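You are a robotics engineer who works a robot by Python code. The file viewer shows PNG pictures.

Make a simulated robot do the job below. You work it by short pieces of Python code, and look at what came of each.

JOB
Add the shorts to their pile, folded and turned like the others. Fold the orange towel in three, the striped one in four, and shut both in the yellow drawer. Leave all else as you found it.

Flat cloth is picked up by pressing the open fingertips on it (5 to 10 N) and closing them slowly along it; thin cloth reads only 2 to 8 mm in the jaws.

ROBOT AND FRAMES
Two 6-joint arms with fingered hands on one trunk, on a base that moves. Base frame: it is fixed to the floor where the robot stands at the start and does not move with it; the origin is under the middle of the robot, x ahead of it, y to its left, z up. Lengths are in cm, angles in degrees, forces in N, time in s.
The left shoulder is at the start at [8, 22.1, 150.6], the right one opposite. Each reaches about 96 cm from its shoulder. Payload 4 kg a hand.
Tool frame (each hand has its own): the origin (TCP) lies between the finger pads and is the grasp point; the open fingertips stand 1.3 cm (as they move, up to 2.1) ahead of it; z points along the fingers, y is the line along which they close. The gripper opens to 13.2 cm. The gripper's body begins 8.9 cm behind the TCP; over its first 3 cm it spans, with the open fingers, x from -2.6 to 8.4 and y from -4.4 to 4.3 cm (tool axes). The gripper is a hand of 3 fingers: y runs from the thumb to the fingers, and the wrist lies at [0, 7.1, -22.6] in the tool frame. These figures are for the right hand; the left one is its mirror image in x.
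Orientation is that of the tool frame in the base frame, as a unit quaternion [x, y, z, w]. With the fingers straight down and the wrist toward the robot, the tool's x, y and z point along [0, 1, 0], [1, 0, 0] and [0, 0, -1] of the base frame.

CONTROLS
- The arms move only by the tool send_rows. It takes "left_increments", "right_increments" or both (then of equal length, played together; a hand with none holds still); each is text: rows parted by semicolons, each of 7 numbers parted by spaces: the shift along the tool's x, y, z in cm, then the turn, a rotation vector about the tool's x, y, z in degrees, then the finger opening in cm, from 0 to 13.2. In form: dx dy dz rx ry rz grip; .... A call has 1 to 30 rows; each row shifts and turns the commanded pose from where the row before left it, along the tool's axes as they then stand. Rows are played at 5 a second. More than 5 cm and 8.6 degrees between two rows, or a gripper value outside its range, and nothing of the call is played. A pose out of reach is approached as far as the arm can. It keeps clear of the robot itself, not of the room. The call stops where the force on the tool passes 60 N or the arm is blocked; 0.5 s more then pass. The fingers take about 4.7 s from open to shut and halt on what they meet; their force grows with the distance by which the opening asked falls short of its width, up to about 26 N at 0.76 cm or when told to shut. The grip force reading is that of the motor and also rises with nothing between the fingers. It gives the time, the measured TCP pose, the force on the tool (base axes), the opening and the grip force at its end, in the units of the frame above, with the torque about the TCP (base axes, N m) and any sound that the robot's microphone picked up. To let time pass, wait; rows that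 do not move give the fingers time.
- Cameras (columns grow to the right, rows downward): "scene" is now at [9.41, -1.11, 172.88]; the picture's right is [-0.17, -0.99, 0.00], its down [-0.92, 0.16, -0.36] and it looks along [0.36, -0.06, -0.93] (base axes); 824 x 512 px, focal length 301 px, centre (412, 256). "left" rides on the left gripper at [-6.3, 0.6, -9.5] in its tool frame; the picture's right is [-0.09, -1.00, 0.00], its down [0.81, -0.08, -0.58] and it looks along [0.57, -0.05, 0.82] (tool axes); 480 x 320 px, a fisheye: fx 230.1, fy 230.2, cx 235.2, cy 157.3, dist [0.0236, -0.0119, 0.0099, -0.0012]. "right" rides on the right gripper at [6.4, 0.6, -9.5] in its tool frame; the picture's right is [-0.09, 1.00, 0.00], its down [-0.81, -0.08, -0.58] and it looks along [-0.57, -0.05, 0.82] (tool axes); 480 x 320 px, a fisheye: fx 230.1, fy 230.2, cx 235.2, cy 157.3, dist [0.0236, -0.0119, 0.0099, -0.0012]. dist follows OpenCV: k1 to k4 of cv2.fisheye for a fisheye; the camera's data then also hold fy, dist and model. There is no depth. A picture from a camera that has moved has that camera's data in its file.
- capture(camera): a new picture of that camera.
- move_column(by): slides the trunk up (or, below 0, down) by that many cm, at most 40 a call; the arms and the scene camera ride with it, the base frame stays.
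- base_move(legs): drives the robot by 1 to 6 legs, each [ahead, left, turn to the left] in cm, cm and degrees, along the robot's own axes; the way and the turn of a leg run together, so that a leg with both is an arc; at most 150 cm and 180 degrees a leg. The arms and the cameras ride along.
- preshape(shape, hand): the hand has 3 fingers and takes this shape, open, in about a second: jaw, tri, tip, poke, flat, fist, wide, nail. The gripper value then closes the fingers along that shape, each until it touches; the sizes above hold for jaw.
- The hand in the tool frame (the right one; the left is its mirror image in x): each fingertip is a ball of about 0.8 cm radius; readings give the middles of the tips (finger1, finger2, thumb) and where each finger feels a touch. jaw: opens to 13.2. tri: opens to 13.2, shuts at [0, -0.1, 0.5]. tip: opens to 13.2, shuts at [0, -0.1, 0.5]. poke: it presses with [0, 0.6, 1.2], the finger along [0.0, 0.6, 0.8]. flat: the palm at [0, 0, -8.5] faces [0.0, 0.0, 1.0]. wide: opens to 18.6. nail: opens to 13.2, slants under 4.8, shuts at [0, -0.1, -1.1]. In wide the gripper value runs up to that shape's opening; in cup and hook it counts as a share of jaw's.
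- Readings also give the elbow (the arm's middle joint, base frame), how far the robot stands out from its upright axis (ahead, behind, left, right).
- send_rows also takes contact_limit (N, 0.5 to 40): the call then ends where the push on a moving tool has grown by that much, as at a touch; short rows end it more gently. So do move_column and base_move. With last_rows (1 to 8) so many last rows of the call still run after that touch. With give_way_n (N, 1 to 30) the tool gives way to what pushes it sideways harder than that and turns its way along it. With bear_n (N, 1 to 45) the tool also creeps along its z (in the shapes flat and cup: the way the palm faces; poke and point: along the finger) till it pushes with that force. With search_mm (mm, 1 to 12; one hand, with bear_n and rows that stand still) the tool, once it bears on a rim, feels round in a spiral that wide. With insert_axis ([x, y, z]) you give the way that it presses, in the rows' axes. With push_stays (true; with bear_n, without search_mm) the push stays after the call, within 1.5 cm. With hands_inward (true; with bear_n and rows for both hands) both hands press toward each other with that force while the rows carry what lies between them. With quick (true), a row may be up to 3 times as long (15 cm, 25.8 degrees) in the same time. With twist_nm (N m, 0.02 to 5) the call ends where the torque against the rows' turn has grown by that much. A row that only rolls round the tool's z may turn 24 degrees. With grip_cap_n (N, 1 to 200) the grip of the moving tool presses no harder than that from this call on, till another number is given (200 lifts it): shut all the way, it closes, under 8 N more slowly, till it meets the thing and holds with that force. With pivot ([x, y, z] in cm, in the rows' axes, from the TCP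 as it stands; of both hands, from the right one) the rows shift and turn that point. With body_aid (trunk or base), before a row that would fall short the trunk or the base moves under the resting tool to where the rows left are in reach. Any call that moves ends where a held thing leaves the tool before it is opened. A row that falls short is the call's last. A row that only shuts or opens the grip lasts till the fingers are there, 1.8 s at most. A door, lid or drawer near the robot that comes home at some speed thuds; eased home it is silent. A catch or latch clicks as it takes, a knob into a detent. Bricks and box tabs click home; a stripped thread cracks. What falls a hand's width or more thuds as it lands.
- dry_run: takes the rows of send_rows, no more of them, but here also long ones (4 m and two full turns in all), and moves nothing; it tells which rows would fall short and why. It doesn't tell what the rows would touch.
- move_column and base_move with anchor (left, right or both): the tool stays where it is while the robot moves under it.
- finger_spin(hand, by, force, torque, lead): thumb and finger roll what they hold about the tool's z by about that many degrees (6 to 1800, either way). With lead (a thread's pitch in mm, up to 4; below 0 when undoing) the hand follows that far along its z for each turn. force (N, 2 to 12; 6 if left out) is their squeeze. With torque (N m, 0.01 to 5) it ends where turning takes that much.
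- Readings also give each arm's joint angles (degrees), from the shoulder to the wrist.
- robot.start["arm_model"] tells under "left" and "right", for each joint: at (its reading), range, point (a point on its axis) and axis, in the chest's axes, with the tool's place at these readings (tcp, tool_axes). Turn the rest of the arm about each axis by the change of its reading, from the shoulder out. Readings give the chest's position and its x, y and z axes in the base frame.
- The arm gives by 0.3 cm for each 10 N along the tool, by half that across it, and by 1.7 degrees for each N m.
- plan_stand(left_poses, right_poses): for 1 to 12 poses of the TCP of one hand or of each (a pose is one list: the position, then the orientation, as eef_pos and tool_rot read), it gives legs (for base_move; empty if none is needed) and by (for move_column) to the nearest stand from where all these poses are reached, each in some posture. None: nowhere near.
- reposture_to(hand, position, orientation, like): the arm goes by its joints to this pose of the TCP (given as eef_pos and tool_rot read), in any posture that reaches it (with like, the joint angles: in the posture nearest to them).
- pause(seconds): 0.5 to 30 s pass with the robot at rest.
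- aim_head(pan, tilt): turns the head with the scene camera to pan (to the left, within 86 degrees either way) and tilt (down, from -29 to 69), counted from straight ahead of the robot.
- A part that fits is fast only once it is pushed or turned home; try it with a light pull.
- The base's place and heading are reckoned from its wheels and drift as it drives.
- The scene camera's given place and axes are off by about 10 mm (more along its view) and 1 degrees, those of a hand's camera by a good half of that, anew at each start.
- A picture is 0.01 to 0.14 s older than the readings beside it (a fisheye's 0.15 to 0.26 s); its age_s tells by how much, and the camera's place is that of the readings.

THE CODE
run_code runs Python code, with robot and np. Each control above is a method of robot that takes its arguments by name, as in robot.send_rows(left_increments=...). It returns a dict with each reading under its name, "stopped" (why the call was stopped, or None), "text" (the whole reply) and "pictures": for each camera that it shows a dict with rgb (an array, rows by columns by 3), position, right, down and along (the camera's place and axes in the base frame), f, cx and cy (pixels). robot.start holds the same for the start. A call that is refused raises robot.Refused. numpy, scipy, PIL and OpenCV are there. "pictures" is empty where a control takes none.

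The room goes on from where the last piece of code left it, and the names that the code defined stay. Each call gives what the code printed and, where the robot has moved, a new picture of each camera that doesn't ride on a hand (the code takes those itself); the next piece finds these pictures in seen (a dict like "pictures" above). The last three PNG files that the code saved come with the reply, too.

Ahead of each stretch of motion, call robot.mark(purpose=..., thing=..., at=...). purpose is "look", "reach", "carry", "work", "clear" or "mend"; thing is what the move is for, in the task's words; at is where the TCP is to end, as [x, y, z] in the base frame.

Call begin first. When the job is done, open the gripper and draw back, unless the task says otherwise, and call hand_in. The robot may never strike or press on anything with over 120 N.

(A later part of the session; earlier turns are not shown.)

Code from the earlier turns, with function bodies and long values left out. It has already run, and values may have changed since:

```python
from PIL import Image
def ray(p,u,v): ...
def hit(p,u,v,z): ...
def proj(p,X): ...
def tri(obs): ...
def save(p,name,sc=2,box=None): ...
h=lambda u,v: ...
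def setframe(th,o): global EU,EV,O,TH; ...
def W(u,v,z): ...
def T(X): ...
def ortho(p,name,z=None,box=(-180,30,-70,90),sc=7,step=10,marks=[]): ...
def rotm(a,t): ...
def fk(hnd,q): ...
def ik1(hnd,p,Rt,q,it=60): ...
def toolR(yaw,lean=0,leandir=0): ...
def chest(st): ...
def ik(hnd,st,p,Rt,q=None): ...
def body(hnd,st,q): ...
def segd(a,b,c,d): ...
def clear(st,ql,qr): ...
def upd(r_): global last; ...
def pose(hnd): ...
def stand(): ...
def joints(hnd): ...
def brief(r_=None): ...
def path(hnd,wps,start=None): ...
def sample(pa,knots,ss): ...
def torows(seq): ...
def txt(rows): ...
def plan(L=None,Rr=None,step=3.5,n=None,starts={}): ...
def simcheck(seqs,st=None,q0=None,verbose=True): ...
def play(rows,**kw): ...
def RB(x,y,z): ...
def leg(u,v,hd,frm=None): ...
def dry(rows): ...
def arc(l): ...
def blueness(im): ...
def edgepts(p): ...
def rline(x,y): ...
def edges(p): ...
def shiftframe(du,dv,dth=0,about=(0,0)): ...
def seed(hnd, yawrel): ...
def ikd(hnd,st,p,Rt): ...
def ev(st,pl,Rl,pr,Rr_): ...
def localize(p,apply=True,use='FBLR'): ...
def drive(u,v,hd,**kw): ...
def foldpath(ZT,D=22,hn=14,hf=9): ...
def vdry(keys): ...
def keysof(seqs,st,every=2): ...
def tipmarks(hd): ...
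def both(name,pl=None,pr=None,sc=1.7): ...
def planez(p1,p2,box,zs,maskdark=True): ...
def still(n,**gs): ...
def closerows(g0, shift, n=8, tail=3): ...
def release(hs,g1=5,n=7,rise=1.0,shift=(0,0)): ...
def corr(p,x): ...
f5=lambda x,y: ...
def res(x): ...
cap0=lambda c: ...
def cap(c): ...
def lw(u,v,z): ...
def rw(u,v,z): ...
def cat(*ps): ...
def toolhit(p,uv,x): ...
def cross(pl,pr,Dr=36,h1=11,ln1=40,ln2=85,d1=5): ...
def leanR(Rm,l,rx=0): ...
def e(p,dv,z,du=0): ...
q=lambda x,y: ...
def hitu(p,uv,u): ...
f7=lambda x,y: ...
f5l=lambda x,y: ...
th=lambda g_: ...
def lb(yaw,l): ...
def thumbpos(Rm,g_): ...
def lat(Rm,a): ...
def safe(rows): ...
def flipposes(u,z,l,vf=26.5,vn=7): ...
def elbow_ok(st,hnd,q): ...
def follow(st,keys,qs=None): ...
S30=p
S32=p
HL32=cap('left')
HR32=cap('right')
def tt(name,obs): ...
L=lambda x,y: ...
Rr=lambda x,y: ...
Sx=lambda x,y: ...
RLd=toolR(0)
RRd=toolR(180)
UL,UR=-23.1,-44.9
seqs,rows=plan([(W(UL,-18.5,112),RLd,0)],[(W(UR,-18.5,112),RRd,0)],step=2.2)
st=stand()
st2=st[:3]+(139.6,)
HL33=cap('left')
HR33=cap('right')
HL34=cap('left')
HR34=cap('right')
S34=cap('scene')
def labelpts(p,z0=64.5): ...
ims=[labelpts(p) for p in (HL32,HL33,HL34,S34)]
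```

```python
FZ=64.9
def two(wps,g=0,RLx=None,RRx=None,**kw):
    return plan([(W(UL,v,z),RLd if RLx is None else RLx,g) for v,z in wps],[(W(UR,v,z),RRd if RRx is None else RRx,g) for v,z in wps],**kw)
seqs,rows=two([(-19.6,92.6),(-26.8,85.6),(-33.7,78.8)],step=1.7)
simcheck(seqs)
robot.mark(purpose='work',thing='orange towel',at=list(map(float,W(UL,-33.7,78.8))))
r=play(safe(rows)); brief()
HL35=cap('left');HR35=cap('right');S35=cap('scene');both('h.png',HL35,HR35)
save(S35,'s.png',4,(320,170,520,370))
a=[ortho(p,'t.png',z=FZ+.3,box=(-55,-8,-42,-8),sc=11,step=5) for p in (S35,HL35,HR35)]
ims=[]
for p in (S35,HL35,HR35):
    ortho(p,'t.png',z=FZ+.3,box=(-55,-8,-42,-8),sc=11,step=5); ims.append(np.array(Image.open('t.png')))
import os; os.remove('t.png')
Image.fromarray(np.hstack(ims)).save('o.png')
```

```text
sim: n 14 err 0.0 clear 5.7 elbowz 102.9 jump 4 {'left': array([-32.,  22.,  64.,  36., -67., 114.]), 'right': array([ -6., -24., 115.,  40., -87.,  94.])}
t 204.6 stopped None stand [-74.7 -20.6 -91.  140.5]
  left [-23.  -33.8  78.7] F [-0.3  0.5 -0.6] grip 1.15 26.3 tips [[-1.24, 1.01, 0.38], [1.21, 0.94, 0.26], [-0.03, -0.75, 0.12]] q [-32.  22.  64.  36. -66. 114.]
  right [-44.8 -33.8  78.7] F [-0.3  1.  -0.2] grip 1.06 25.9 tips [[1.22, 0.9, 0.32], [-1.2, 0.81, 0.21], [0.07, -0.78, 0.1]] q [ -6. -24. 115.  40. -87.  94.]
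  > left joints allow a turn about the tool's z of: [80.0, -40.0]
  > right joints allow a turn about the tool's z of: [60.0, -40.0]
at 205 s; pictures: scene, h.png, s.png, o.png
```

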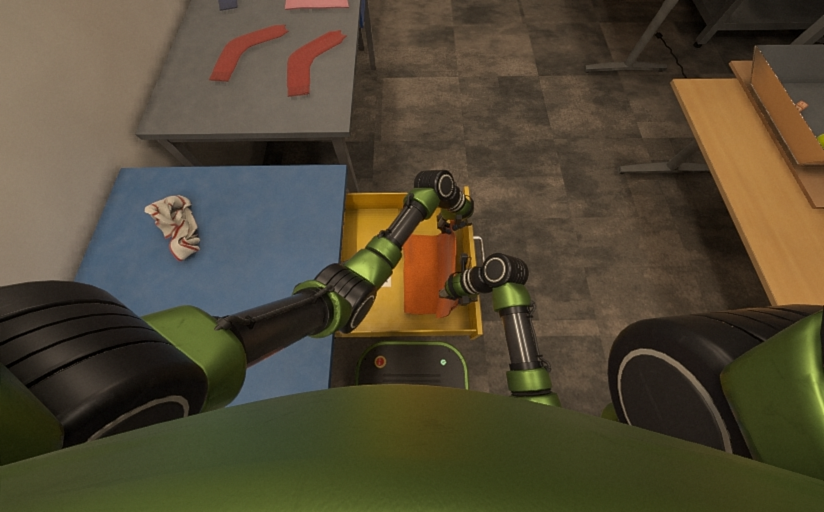

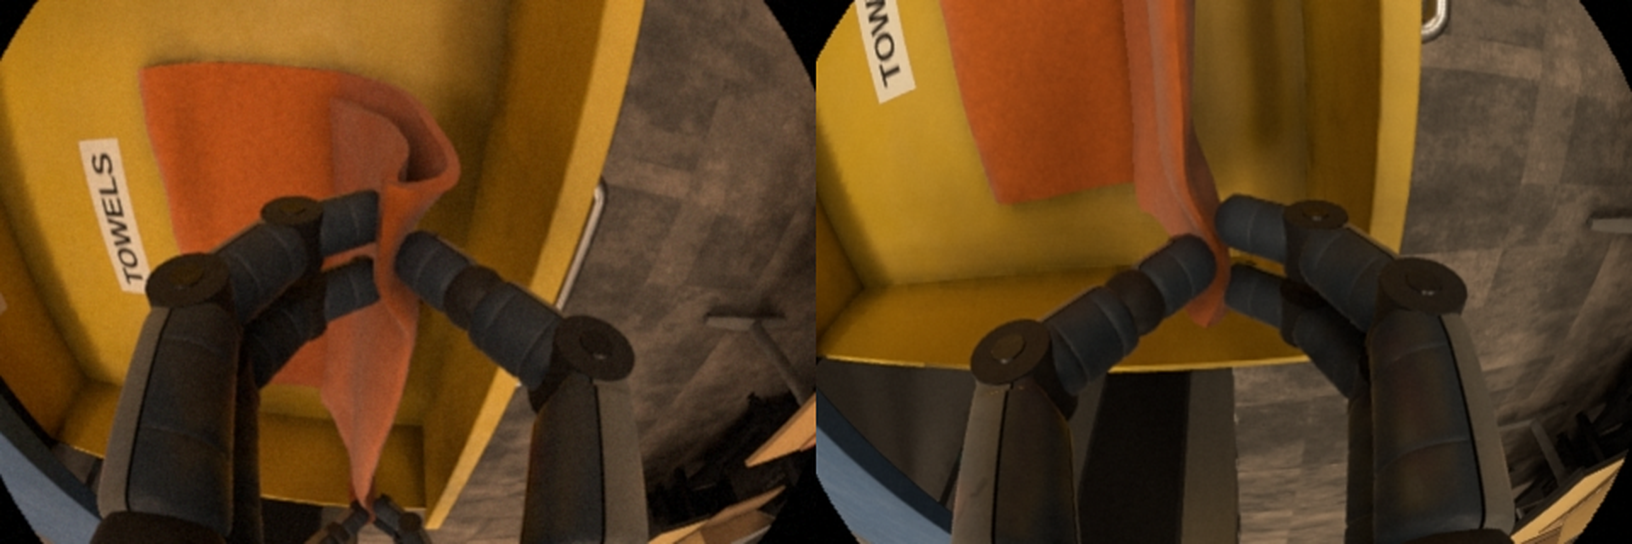

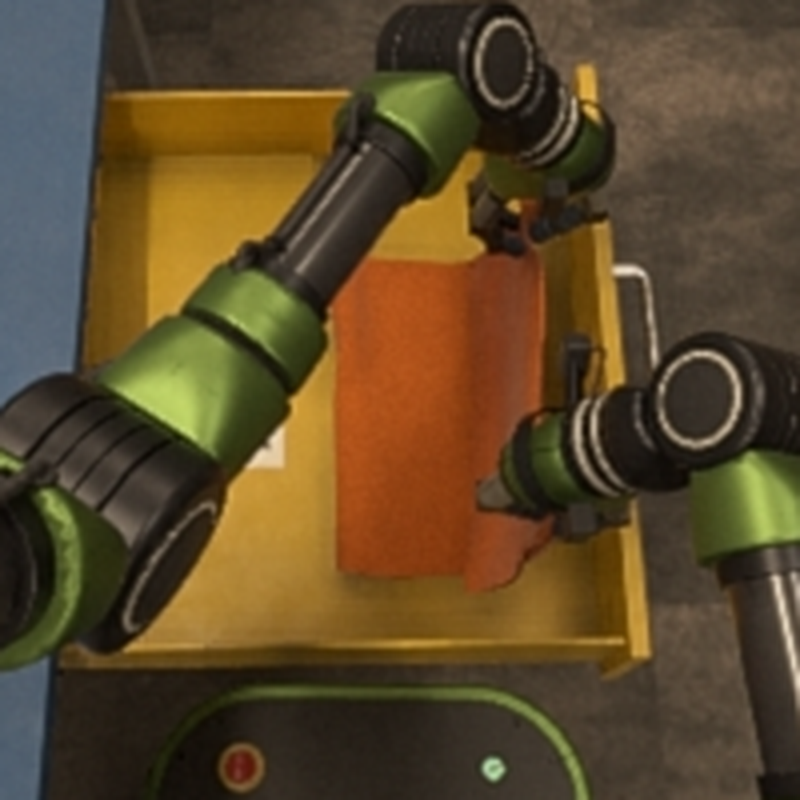

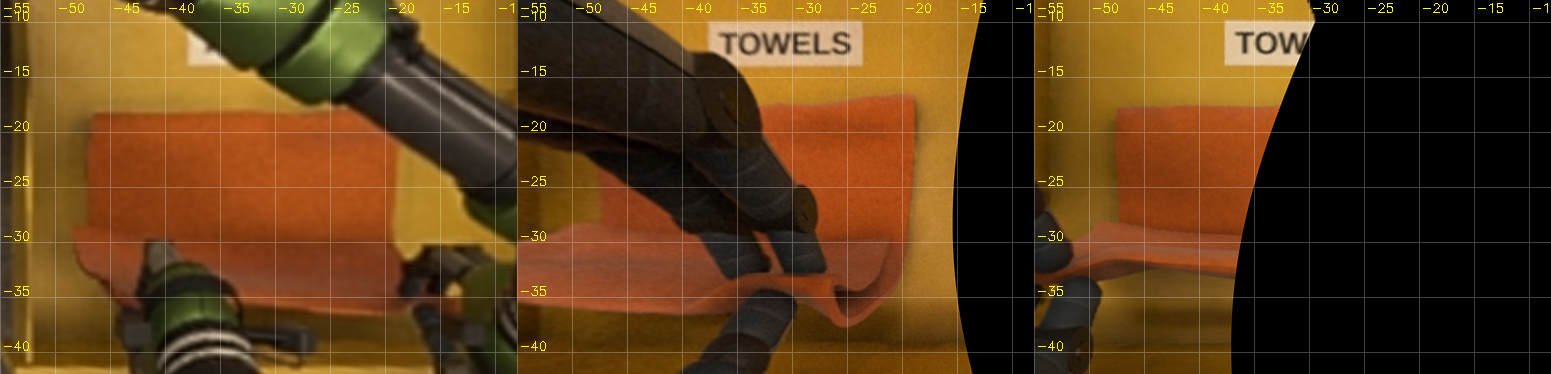

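```python
def mk(HL,HR,S,sc=1.7,box=(320,170),ssc=4):
    return (lambda x,y:(HL,x/sc-.2,y/sc-.2)),(lambda x,y:(HR,(x-480*sc)/sc-.2,y/sc-.2)),(lambda x,y:(S,box[0]+x/ssc-.4,box[1]+y/ssc-.4))
L,Rr,Sx=mk(HL35,HR35,S35)
tt('flap far',[L(333,102),Sx(469,264)])
tt('flap near',[Rr(1138,205),Sx(466,590),L(320,392)])
tt('hem near',[Rr(998,204),Sx(338,573)])
save(HL35,'l.png',3,(60,0,340,320))
```

```text
flap far [-20.8 -30.   67.9] [array([-1.7, -0.7]), array([0.4, 0.2])]
flap near [-48.4 -28.4  65.4] [array([ 0.6, -3.7]), array([-0.7,  0.5]), array([0.6, 1.9])]
hem near [-47.  -18.5  66.2] [array([-0.6, -0.4]), array([0.2, 0.2])]
at 205 s; pictures: l.png
```

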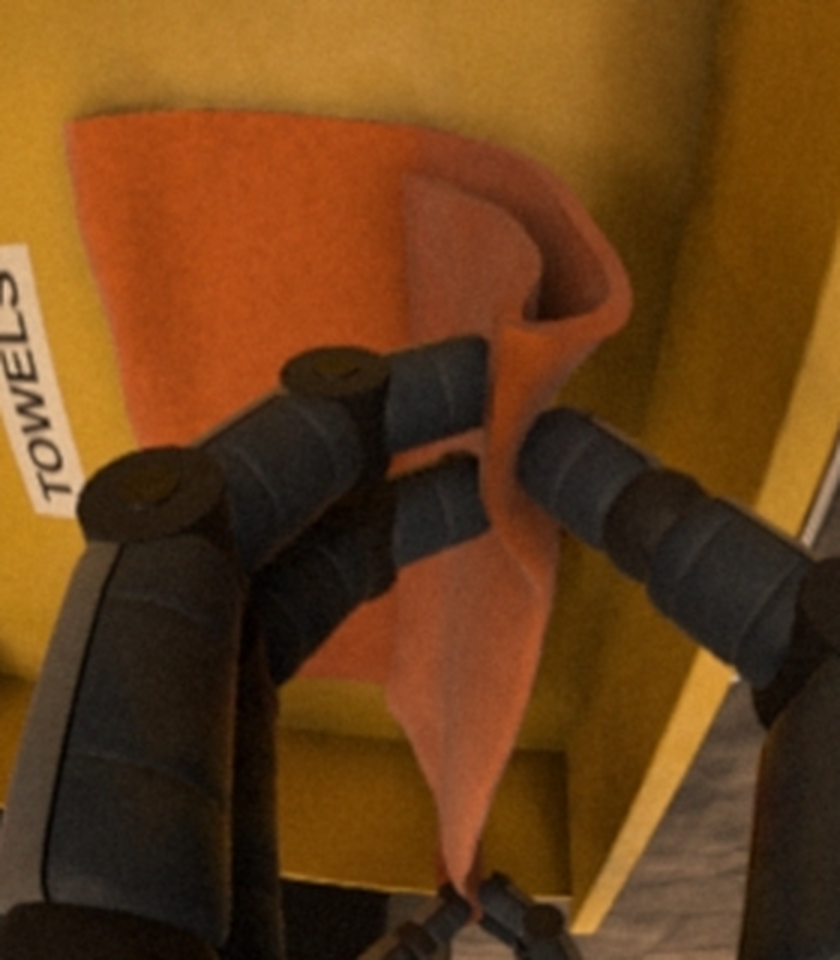

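```python
seqs,rows=two([(-31.8,78.7)],n=3)
r=play(safe(rows)); brief()
HL36=cap('left');HR36=cap('right');S36=cap('scene');both('h.png',HL36,HR36)
def tri3(S,HL,HR,z,box=(-55,-8,-42,-8),sc=11,name='o.png',marks=[]):
    ims=[]
    for p in (S,HL,HR):
        ortho(p,'/tmp/t.png',z=z,box=box,sc=sc,step=5,marks=marks); ims.append(np.array(Image.open('/tmp/t.png')))
    os.remove('/tmp/t.png'); Image.fromarray(np.hstack(ims)).save(name)
save(S36,'s.png',4,(320,170,520,370))
tri3(S36,HL36,HR36,FZ+.6)
```

```text
t 205.7 stopped None stand [-74.7 -20.6 -91.  140.5]
  left [-23.1 -31.8  78.8] F [-0.9 -0.1 -0.3] grip 1.15 25.7 tips [[-1.24, 1.01, 0.38], [1.21, 0.94, 0.26], [-0.03, -0.75, 0.12]] q [-30.  20.  68.  36. -68. 113.]
  right [-44.9 -31.8  78.7] F [0.6 0.2 0.4] grip 1.06 26.0 tips [[1.22, 0.9, 0.32], [-1.2, 0.81, 0.21], [0.07, -0.78, 0.1]] q [-11. -24. 115.  40. -84.  98.]
  > left joints allow a turn about the tool's z of: [90.0, -40.0]
  > right joints allow a turn about the tool's z of: [60.0, -50.0]
at 206 s; pictures: scene, h.png, s.png, o.png
```

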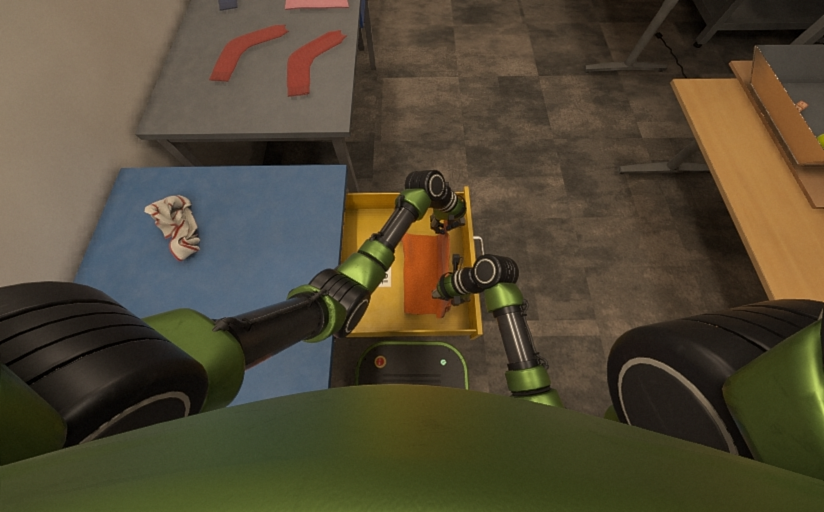

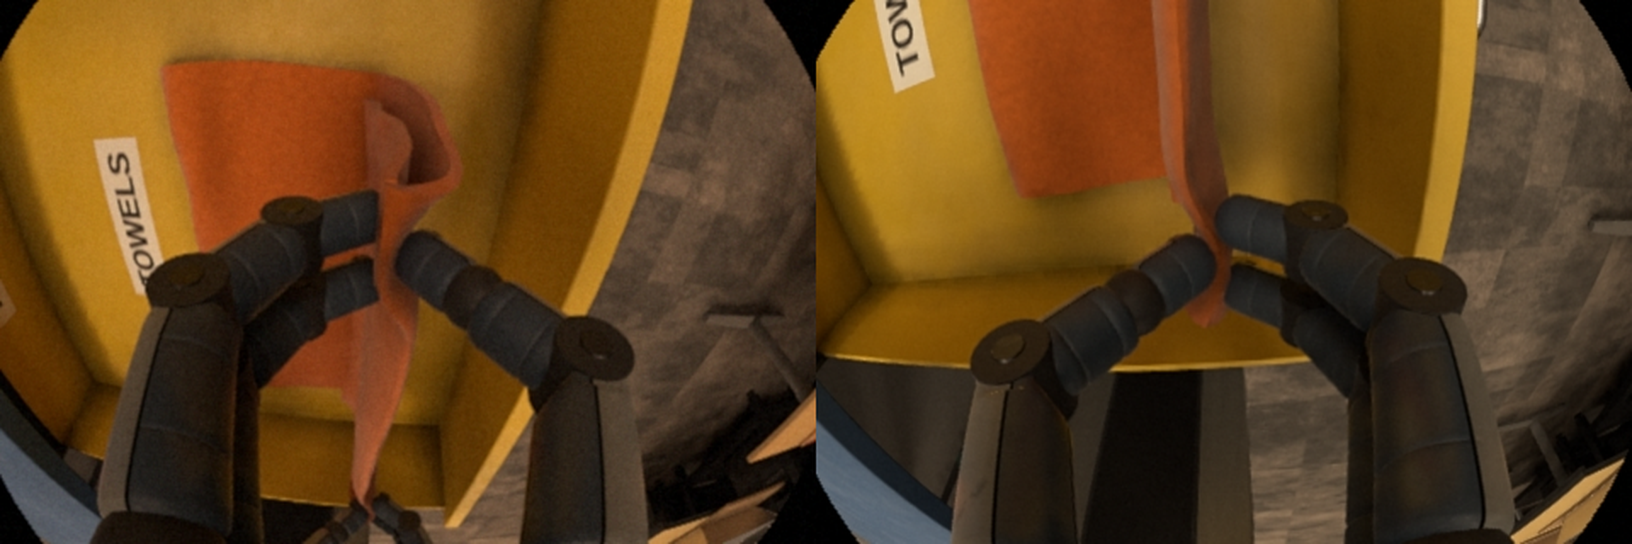

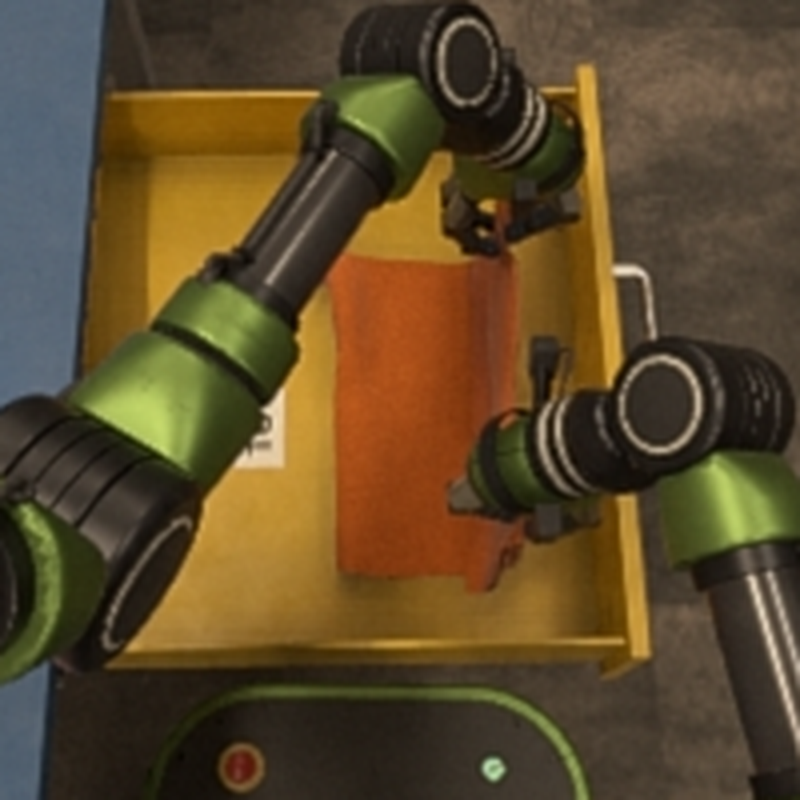

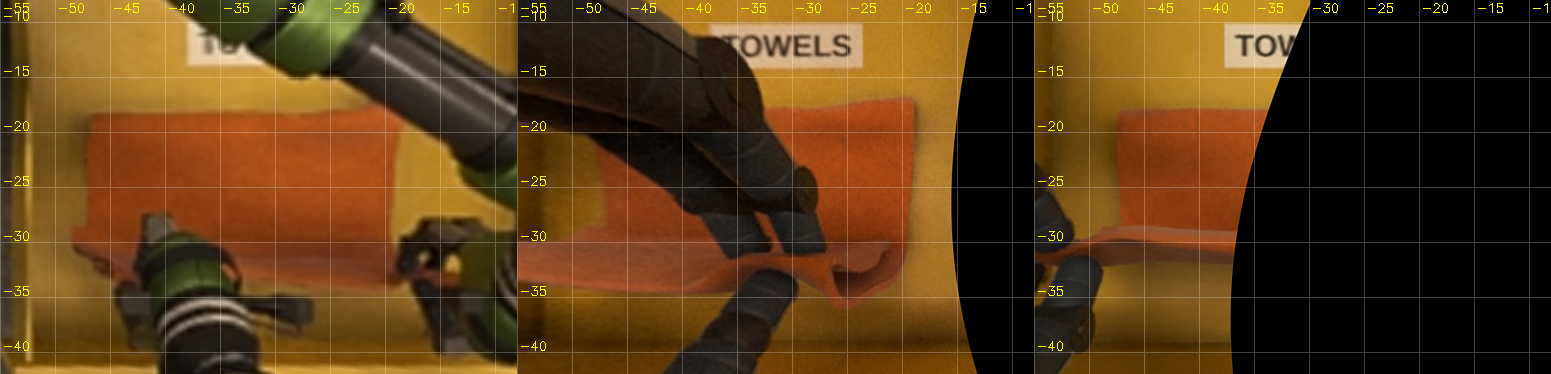

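```python
wp=[(-29.2,78.7,0),(-26.6,77.2,4),(-22.3,72.9,12),(-18.0,67.9,20)]
seqs,rows=plan([(W(UL,v+0.2*l/20,z),toolR(0,l,180),0) for v,z,l in wp],[(W(UR,v-0.1*l/20,z),toolR(180,l,180),0) for v,z,l in wp],step=1.6)
w=simcheck(seqs); dry(rows)
```

```text
sim: n 13 err 0.0 clear 7.6 elbowz 102.8 jump 5 {'left': array([ -5.,  18.,  44.,  65., -71.,  68.]), 'right': array([-50.,  -3.,  80.,  15., -63., 134.])}
dry: every row is in reach
at 206 s; pictures: scene
```

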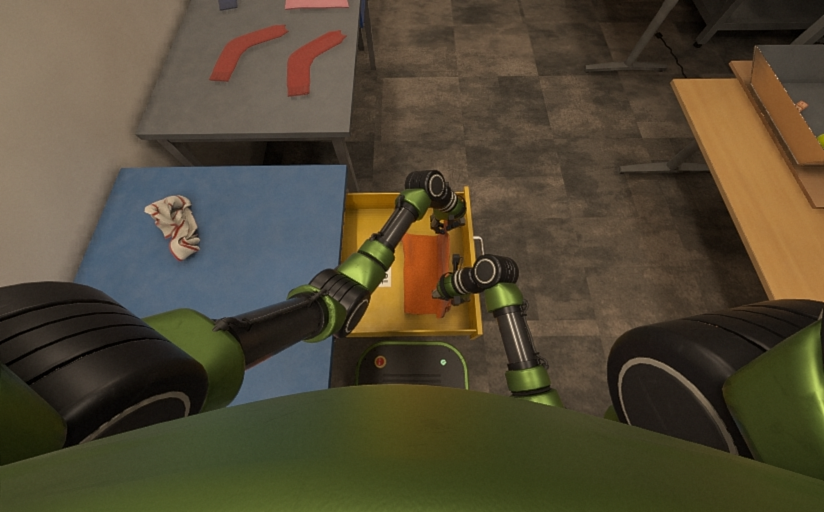

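```python
seqs,rows=plan([(W(UL,v+0.2*l/20,z),toolR(0,l/2,180),0) for v,z,l in wp],[(W(UR,v-0.1*l/20,z),toolR(180,l*.75,180),0) for v,z,l in wp],step=1.6)
w=simcheck(seqs)
robot.mark(purpose='work',thing='orange towel',at=list(map(float,W(UL,-17.8,67.9))))
r=play(safe(rows)); brief()
HL37=cap('left');HR37=cap('right');S37=cap('scene');both('h.png',HL37,HR37)
save(S37,'s.png',4,(320,170,520,370))
tri3(S37,HL37,HR37,FZ+1)
```

```text
sim: n 13 err 0.0 clear 7.5 elbowz 102.8 jump 4 {'left': array([-10.,  16.,  51.,  54., -68.,  79.]), 'right': array([-48.,  -6.,  83.,  20., -60., 129.])}
t 209.0 stopped None stand [-74.6 -20.5 -91.  140.5]
  left [-23.2 -17.7  67.9] F [-0.3 -0.4  1.7] grip 1.15 25.7 tips [[-1.23, 0.92, 0.3], [1.21, 0.94, 0.26], [-0.03, -0.75, 0.12]] q [-10.  16.  52.  54. -68.  79.]
  right [-44.9 -18.1  68. ] F [ 0.2 -2.2  0.8] grip 1.06 25.7 tips [[1.22, 0.9, 0.32], [-1.2, 0.81, 0.21], [0.07, -0.78, 0.1]] q [-48.  -6.  83.  20. -60. 130.]
  > left joints allow a turn about the tool's z of: [60.0, -70.0]
  > right joints allow a turn about the tool's z of: [30.0, -100.0]
at 209 s; pictures: scene, h.png, s.png, o.png
```

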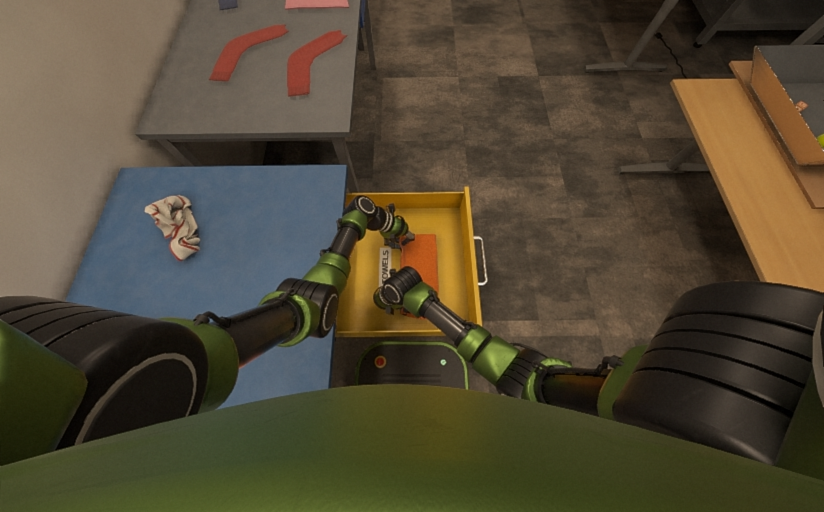

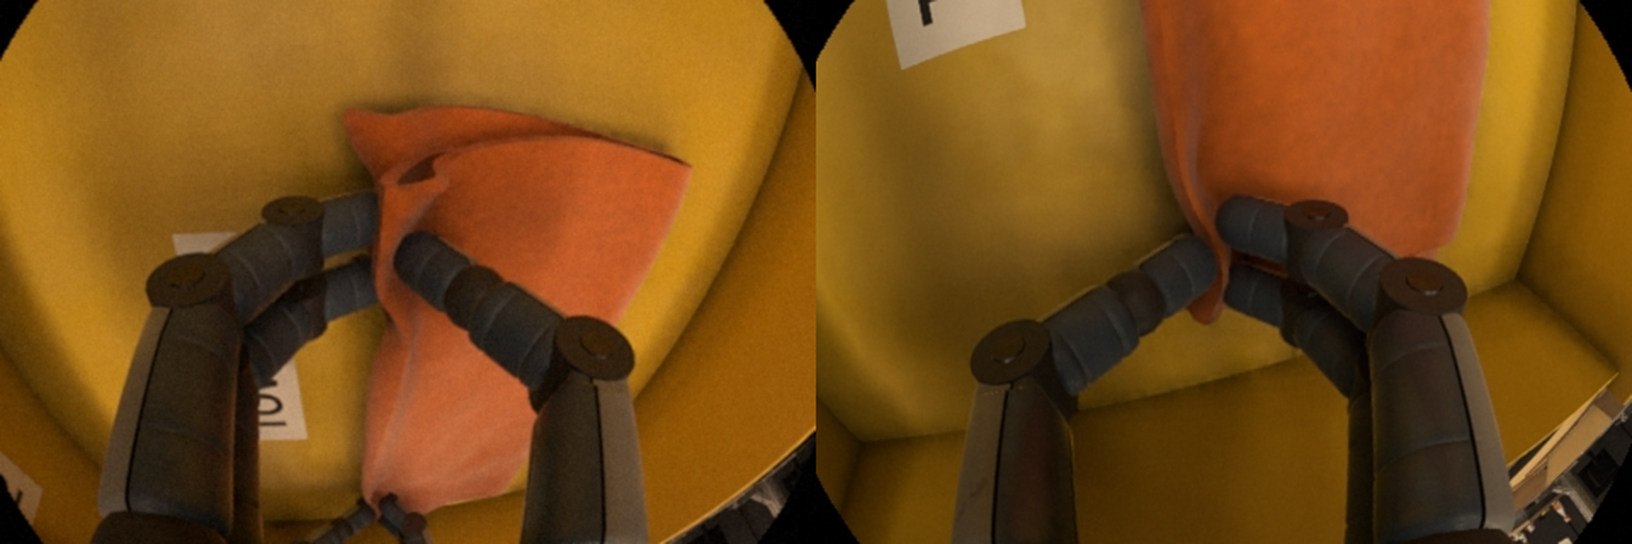

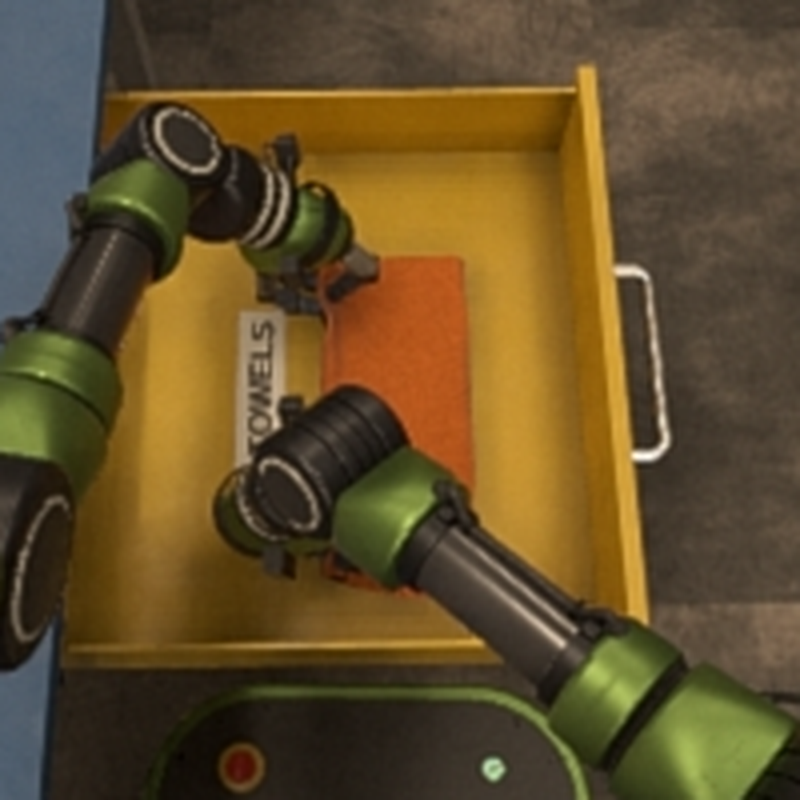

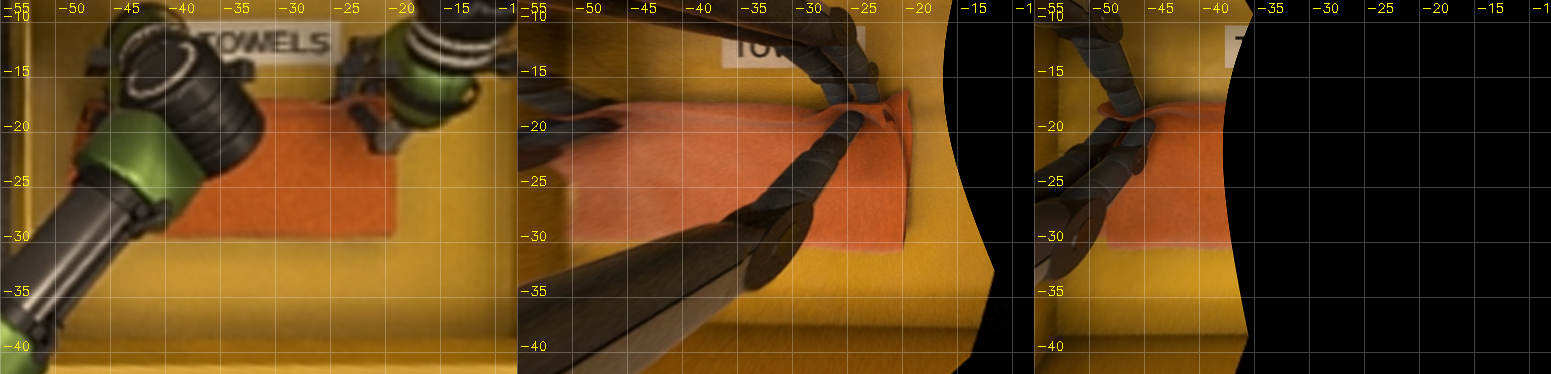

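```python
robot.mark(purpose='clear',thing='orange towel',at=list(map(float,W(UL,-14.5,76))))
rl=release(['left','right'],g1=4.2,n=7,rise=0.8,shift=(0,3.6))
r=play(safe(rl)); brief()
seqs,rows=plan([(W(UL,-14.3,72),toolR(0,8,180),4.6),(W(UL,-15.5,78),toolR(0,4,180),4.6)],[(W(UR,-14.6,72),toolR(180,13,180),4.6),(W(UR,-16.5,78),toolR(180,6,180),4.6)],step=2.5)
r=play(safe(rows)); brief()
HL38=cap('left');HR38=cap('right');S38=cap('scene');both('h.png',HL38,HR38)
save(S38,'s.png',4,(320,170,520,370))
tri3(S38,HL38,HR38,FZ+1.3)
```

```text
t 210.8 stopped None stand [-74.6 -20.4 -91.  140.5]
  left [-23.1 -14.1  68.7] F [ 0.   0.  -0.3] grip 4.21 0.0 tips [[-1.2, 2.92, 0.5], [1.17, 2.89, 0.48], [-0.03, -3.18, 0.32]] q [ -5.  14.  56.  53. -73.  78.]
  right [-44.9 -14.4  68.7] F [-0.6 -1.3 -0.6] grip 3.96 0.1 tips [[1.14, 2.91, 0.55], [-1.23, 2.84, 0.57], [-0.01, -2.94, 0.46]] q [-52.  -2.  81.  18. -60. 134.]
  > left joints allow a turn about the tool's z of: [200.0, -70.0]
  > right joints allow a turn about the tool's z of: [20.0, -80.0]
t 212.2 stopped None stand [-74.6 -20.5 -91.  140.5]
  left [-23.1 -15.5  78. ] F [ 0.2 -0.1 -0.6] grip 4.53 0.1 tips [[-1.24, 3.1, 0.48], [1.16, 3.06, 0.43], [-0.03, -3.17, 0.33]] q [-10.  10.  80.  44. -82.  98.]
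  right [-45.  -16.5  78. ] F [-0.2 -0.1 -0.3] grip 4.35 0.0 tips [[1.22, 3.04, 0.61], [-1.23, 3.14, 0.61], [0.02, -3.24, 0.55]] q [-45. -11. 105.  25. -70. 130.]
  > left joints allow a turn about the tool's z of: [60.0, -60.0]
  > right joints allow a turn about the tool's z of: [30.0, -70.0]
at 212 s; pictures: scene, h.png, s.png, o.png
```

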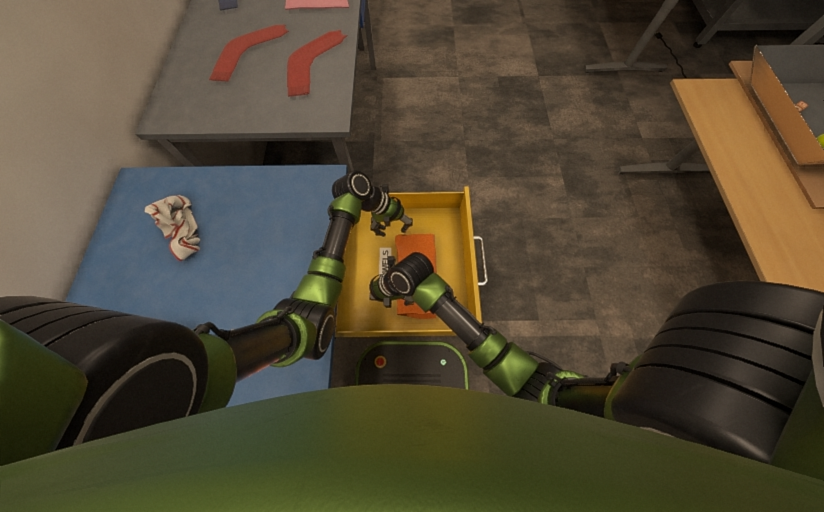

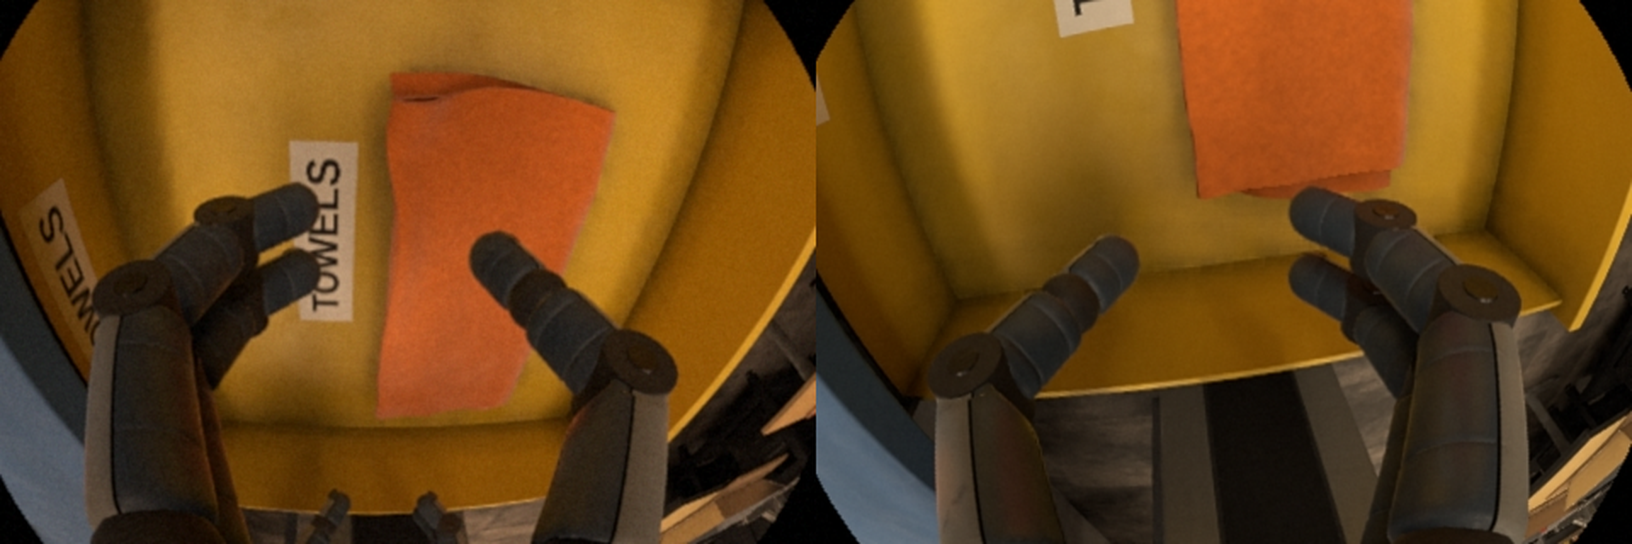

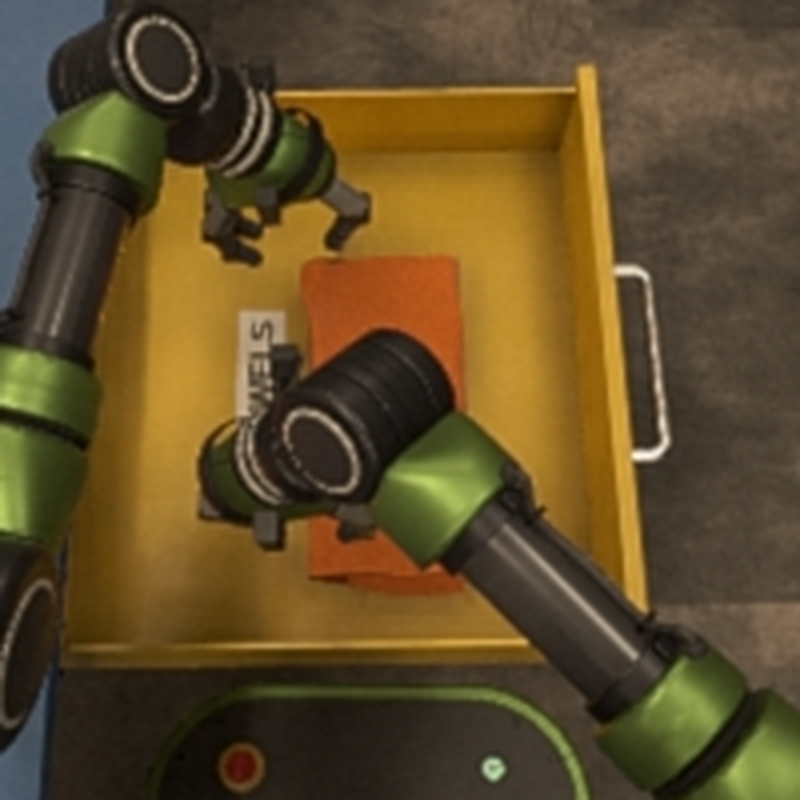

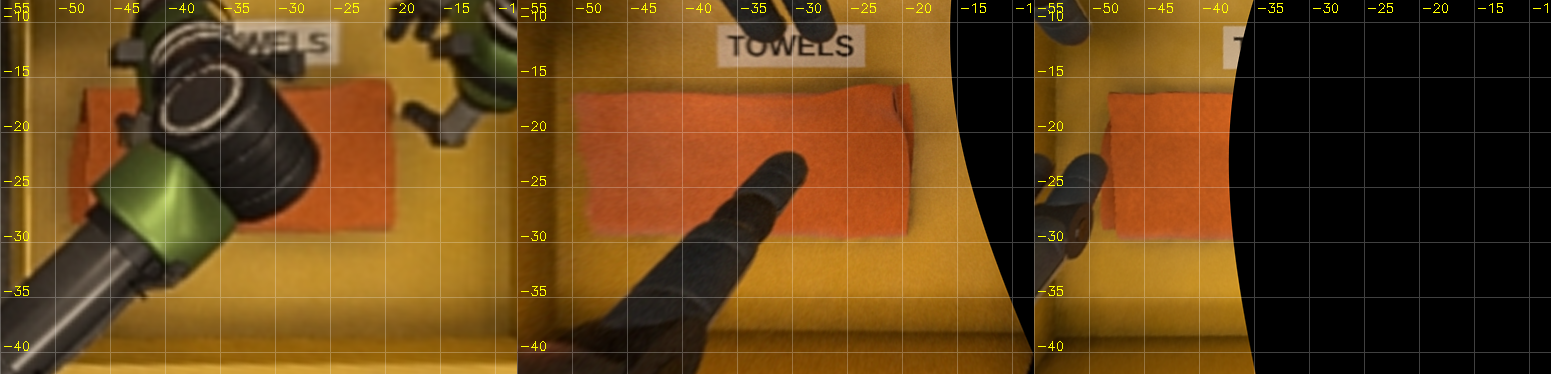

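```python
def crop_at(p,X,half=45,sc=7):
    x,y=proj(p,X); x=int(x);y=int(y)
    im=Image.fromarray(p['rgb']).crop((x-half,y-half,x+half,y+half)).resize((2*half*sc,2*half*sc),Image.BICUBIC); return np.array(im)
# average several frames for less grain
fr=[cap('scene') for _ in range(6)]
Sav=dict(fr[0]); Sav['rgb']=np.mean([f['rgb'] for f in fr],0).astype(np.uint8)
X=W(-22,52,82)
Image.fromarray(np.hstack([crop_at(S30,X,42,8),crop_at(Sav,X,42,8)])).save('c.png')
ortho(Sav,'o.png',z=81.5,box=(-42,0,33,70),sc=20,step=5)
```

```text
at 212 s; pictures: c.png, o.png
```

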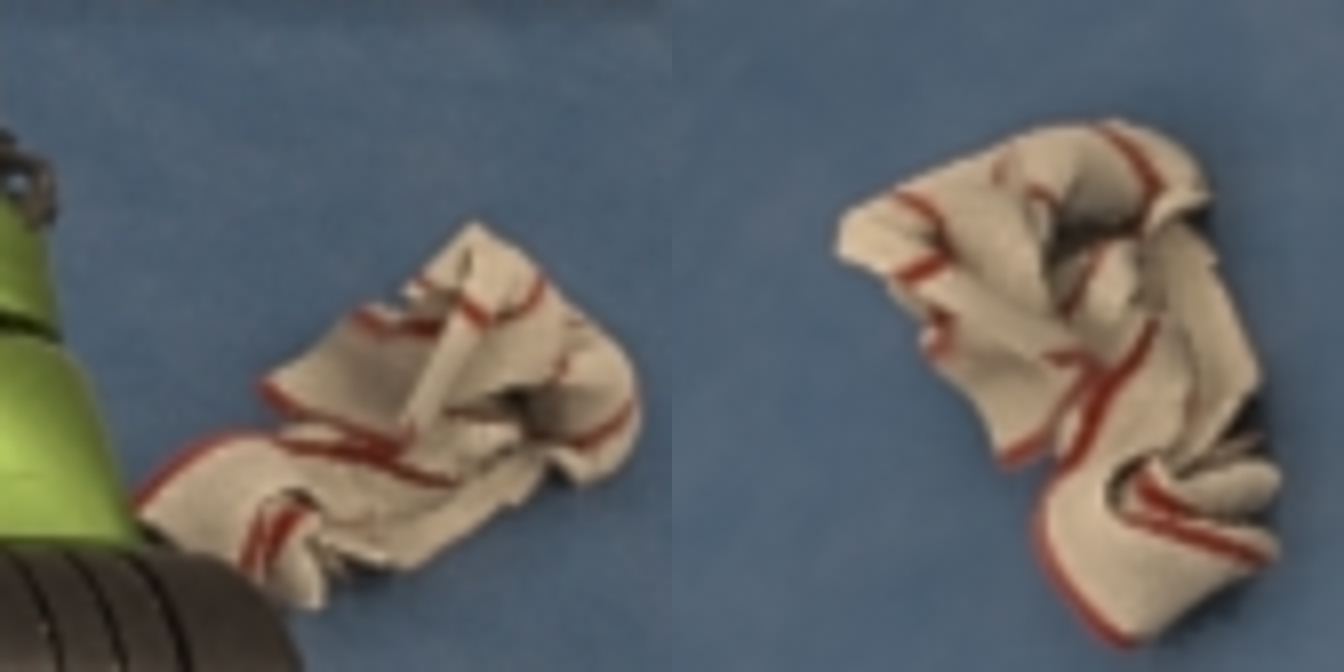

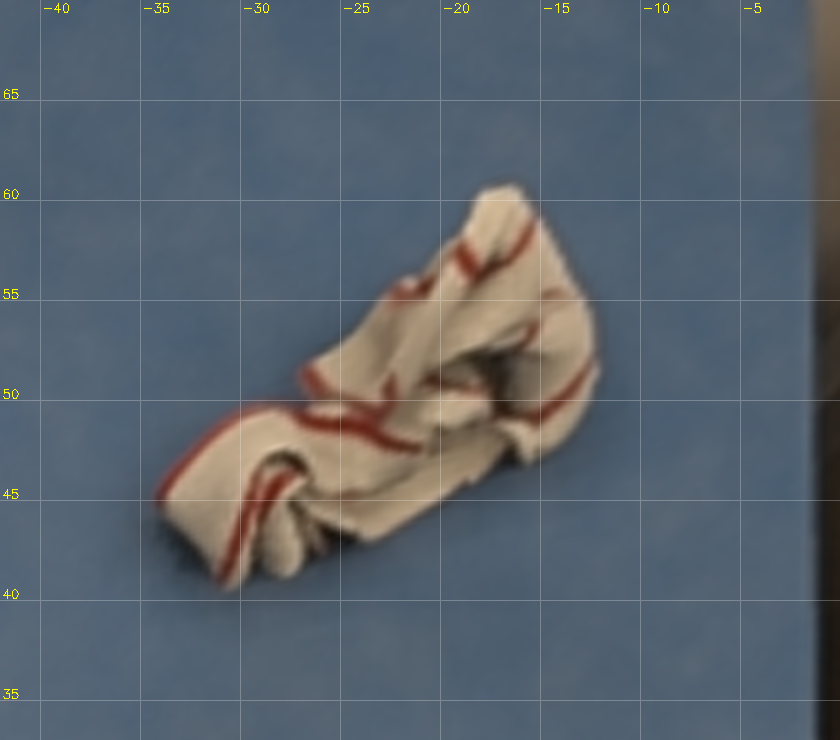

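```python
A_=(-31.5,44.5);B_=(-24,52)
for st in [(-68,-10,-38,138),(-68,-10,-38,133),(-68,-10,-30,135),(-68,-10,-45,135),(-68,-10,-55,135),(-66,-9,-38,135)]:
    print(st)
    for yl in (55,100,125,135):
        q,e=ikd('left',st,W(*B_,81.3),toolR(yl)); print('   L',yl,round(e,1),np.round(q))
    for yr in (-145,-120):
        q,e=ikd('right',st,W(*A_,81.3),toolR(yr)); print('   R',yr,round(e,1),np.round(q))
```

```text
(-68, -10, -38, 138)
   L 55 4.9 [-10.  50.  28.  38. -71.  93.]
   L 100 1.4 [-12.  53.  20.  28. -40. 134.]
   L 125 2.4 [-15.  56.  12.   3. -28. 171.]
   L 135 0.2 [ -16.   56.   12.  -12.  -29. -162.]
   R -145 0.0 [-20.  36.  49.  35. -64. 117.]
   R -120 0.0 [-19.  45.  34.  41. -75.  91.]
(-68, -10, -38, 133)
   L 55 2.8 [-10.  53.  28.  39. -75.  95.]
   L 100 0.0 [-12.  49.  34.  24. -50. 140.]
   L 125 2.9 [-15.  47.  39.   2. -46. 171.]
   L 135 0.0 [ -16.   47.   39.   -8.  -46. -167.]
   R -145 0.0 [-20.  35.  60.  33. -72. 123.]
   R -120 0.0 [-19.  42.  49.  40. -83.  98.]
(-68, -10, -30, 135)
   L 55 6.5 [-18.  53.  28.  37. -73.  96.]
   L 100 2.9 [-21.  52.  28.  23. -46. 141.]
   L 125 3.2 [-23.  52.  28.   2. -39. 171.]
   L 135 2.0 [ -24.   52.   28.   -8.  -40. -167.]
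   R -145 0.0 [-12.  29.  67.  33. -72. 123.]
   R -120 0.0 [-10.  34.  58.  39. -85. 100.]
(-68, -10, -45, 135)
   L 55 1.0 [ -2.  52.  25.  41. -72.  91.]
   L 100 0.0 [ -5.  42.  45.  24. -53. 141.]
   L 125 2.8 [ -8.  39.  49.   2. -49. 171.]
   L 135 0.0 [  -9.   39.   49.   -8.  -49. -168.]
   R -145 0.0 [-27.  42.  44.  35. -64. 117.]
   R -120 0.0 [-26.  54.  21.  42. -72.  88.]
(-68, -10, -55, 135)
   L 55 0.0 [  9.  43.  42.  40. -80.  95.]
   L 100 0.0 [  6.  33.  61.  23. -60. 143.]
   L 125 2.2 [  3.  31.  64.   3. -55. 171.]
   L 135 0.0 [   2.   31.   64.   -6.  -55. -171.]
   R -145 0.9 [-36.  53.  24.  38. -57. 111.]
   R -120 3.6 [-35.  52.  28.  39. -75.  92.]
(-66, -9, -38, 135)
   L 55 1.6 [ -9.  50.  32.  40. -75.  94.]
   L 100 0.0 [-12.  43.  42.  24. -52. 141.]
   L 125 2.7 [-15.  41.  46.   2. -47. 171.]
   L 135 0.0 [ -16.   41.   46.   -8.  -48. -168.]
   R -145 0.0 [-21.  32.  62.  33. -70. 124.]
   R -120 0.0 [-20.  38.  51.  39. -82.  99.]
at 212 s; pictures: none, as the robot has not moved
```

```python
stN=(-68,-10.5,-45,140.5)
def rel(stfrom,stto,p,Rm):
    c,Rc=chest(stfrom);c0,Rc0=chest(stto); return c0+Rc0@Rc.T@(p-c),Rc0@Rc.T@Rm
pl_,Rl_=rel(stN,stand(),W(-33,42,96),toolR(75)); pr_,Rr_=rel(stN,stand(),W(-38,20,95),toolR(-140))
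print(T(pl_),T(pr_))
seqs,rows=plan([(W(-22.5,-15,87),toolR(5),4.6),(pl_,Rl_,4.6)],[(W(-44,-18,87),toolR(178),4.6),(pr_,Rr_,4.6)],step=3.8)
w=simcheck(seqs); safe(rows)
robot.mark(purpose='reach',thing='striped towel',at=list(map(float,W(-33,42,96))))
r=play(rows); brief()
r=drive(*stN[:3]); brief()
r=upd(robot.aim_head(pan=0,tilt=55))
S40=cap('scene'); localize(S40,apply=False); save(S40,'s.png',1.7); HL40=cap('left');HR40=cap('right');both('h.png',HL40,HR40)
ortho(S40,'o.png',z=80.05,box=(-100,20,-50,85),sc=6,step=10)
```

```text
[-12.6  -9.2  96. ] [-31.9 -20.9  95. ]
sim: n 8 err 0.0 clear 7.8 elbowz 102.8 jump 6 {'left': array([ -4.,  23.,  92.,  32., -90., 131.]), 'right': array([-24.,   4., 117.,  35., -97., 131.])}
t 214.4 stopped None stand [-74.6 -20.5 -91.  140.5]
  left [-12.5  -9.1  96. ] F [ 0.2 -0.8  0.2] grip 4.53 0.1 tips [[-1.24, 3.1, 0.48], [1.16, 3.06, 0.43], [-0.03, -3.17, 0.33]] q [ -4.  23.  93.  32. -90. 132.]
  right [-31.8 -20.9  94.9] F [-0.6 -0.2 -0.5] grip 4.35 0.1 tips [[1.22, 3.04, 0.61], [-1.23, 3.14, 0.61], [0.02, -3.24, 0.55]] q [-24.   4. 117.  35. -97. 131.]
  > left joints allow a turn about the tool's z of: [40.0, -40.0]
  > right joints allow a turn about the tool's z of: [40.0, -30.0]
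t 217.3 stopped None stand [-67.9 -10.2 -46.6 140.5]
  left [-31.5  41.3  95.9] F [-0.  -0.1 -0.7] grip 4.53 0.1 tips [[-1.24, 3.1, 0.48], [1.16, 3.06, 0.43], [-0.03, -3.17, 0.33]] q [ -4.  23.  93.  32. -90. 132.]
  right [-37.1  19.5  94.9] F [-0.3 -0.3 -0.2] grip 4.35 0.0 tips [[1.22, 3.04, 0.61], [-1.23, 3.14, 0.61], [0.02, -3.24, 0.55]] q [-24.   4. 117.  35. -97. 131.]
F angle -1.13 at -44: -0.30 n 22 span 64.0
B angle -0.94 at -77: 74.94 n 41 span 108.0
R angle -0.79 at 40: 0.86 n 33 span 63.0
correction du 0.84 dv 0.07 dth -0.84
at 218 s; pictures: scene, s.png, h.png, o.png
```

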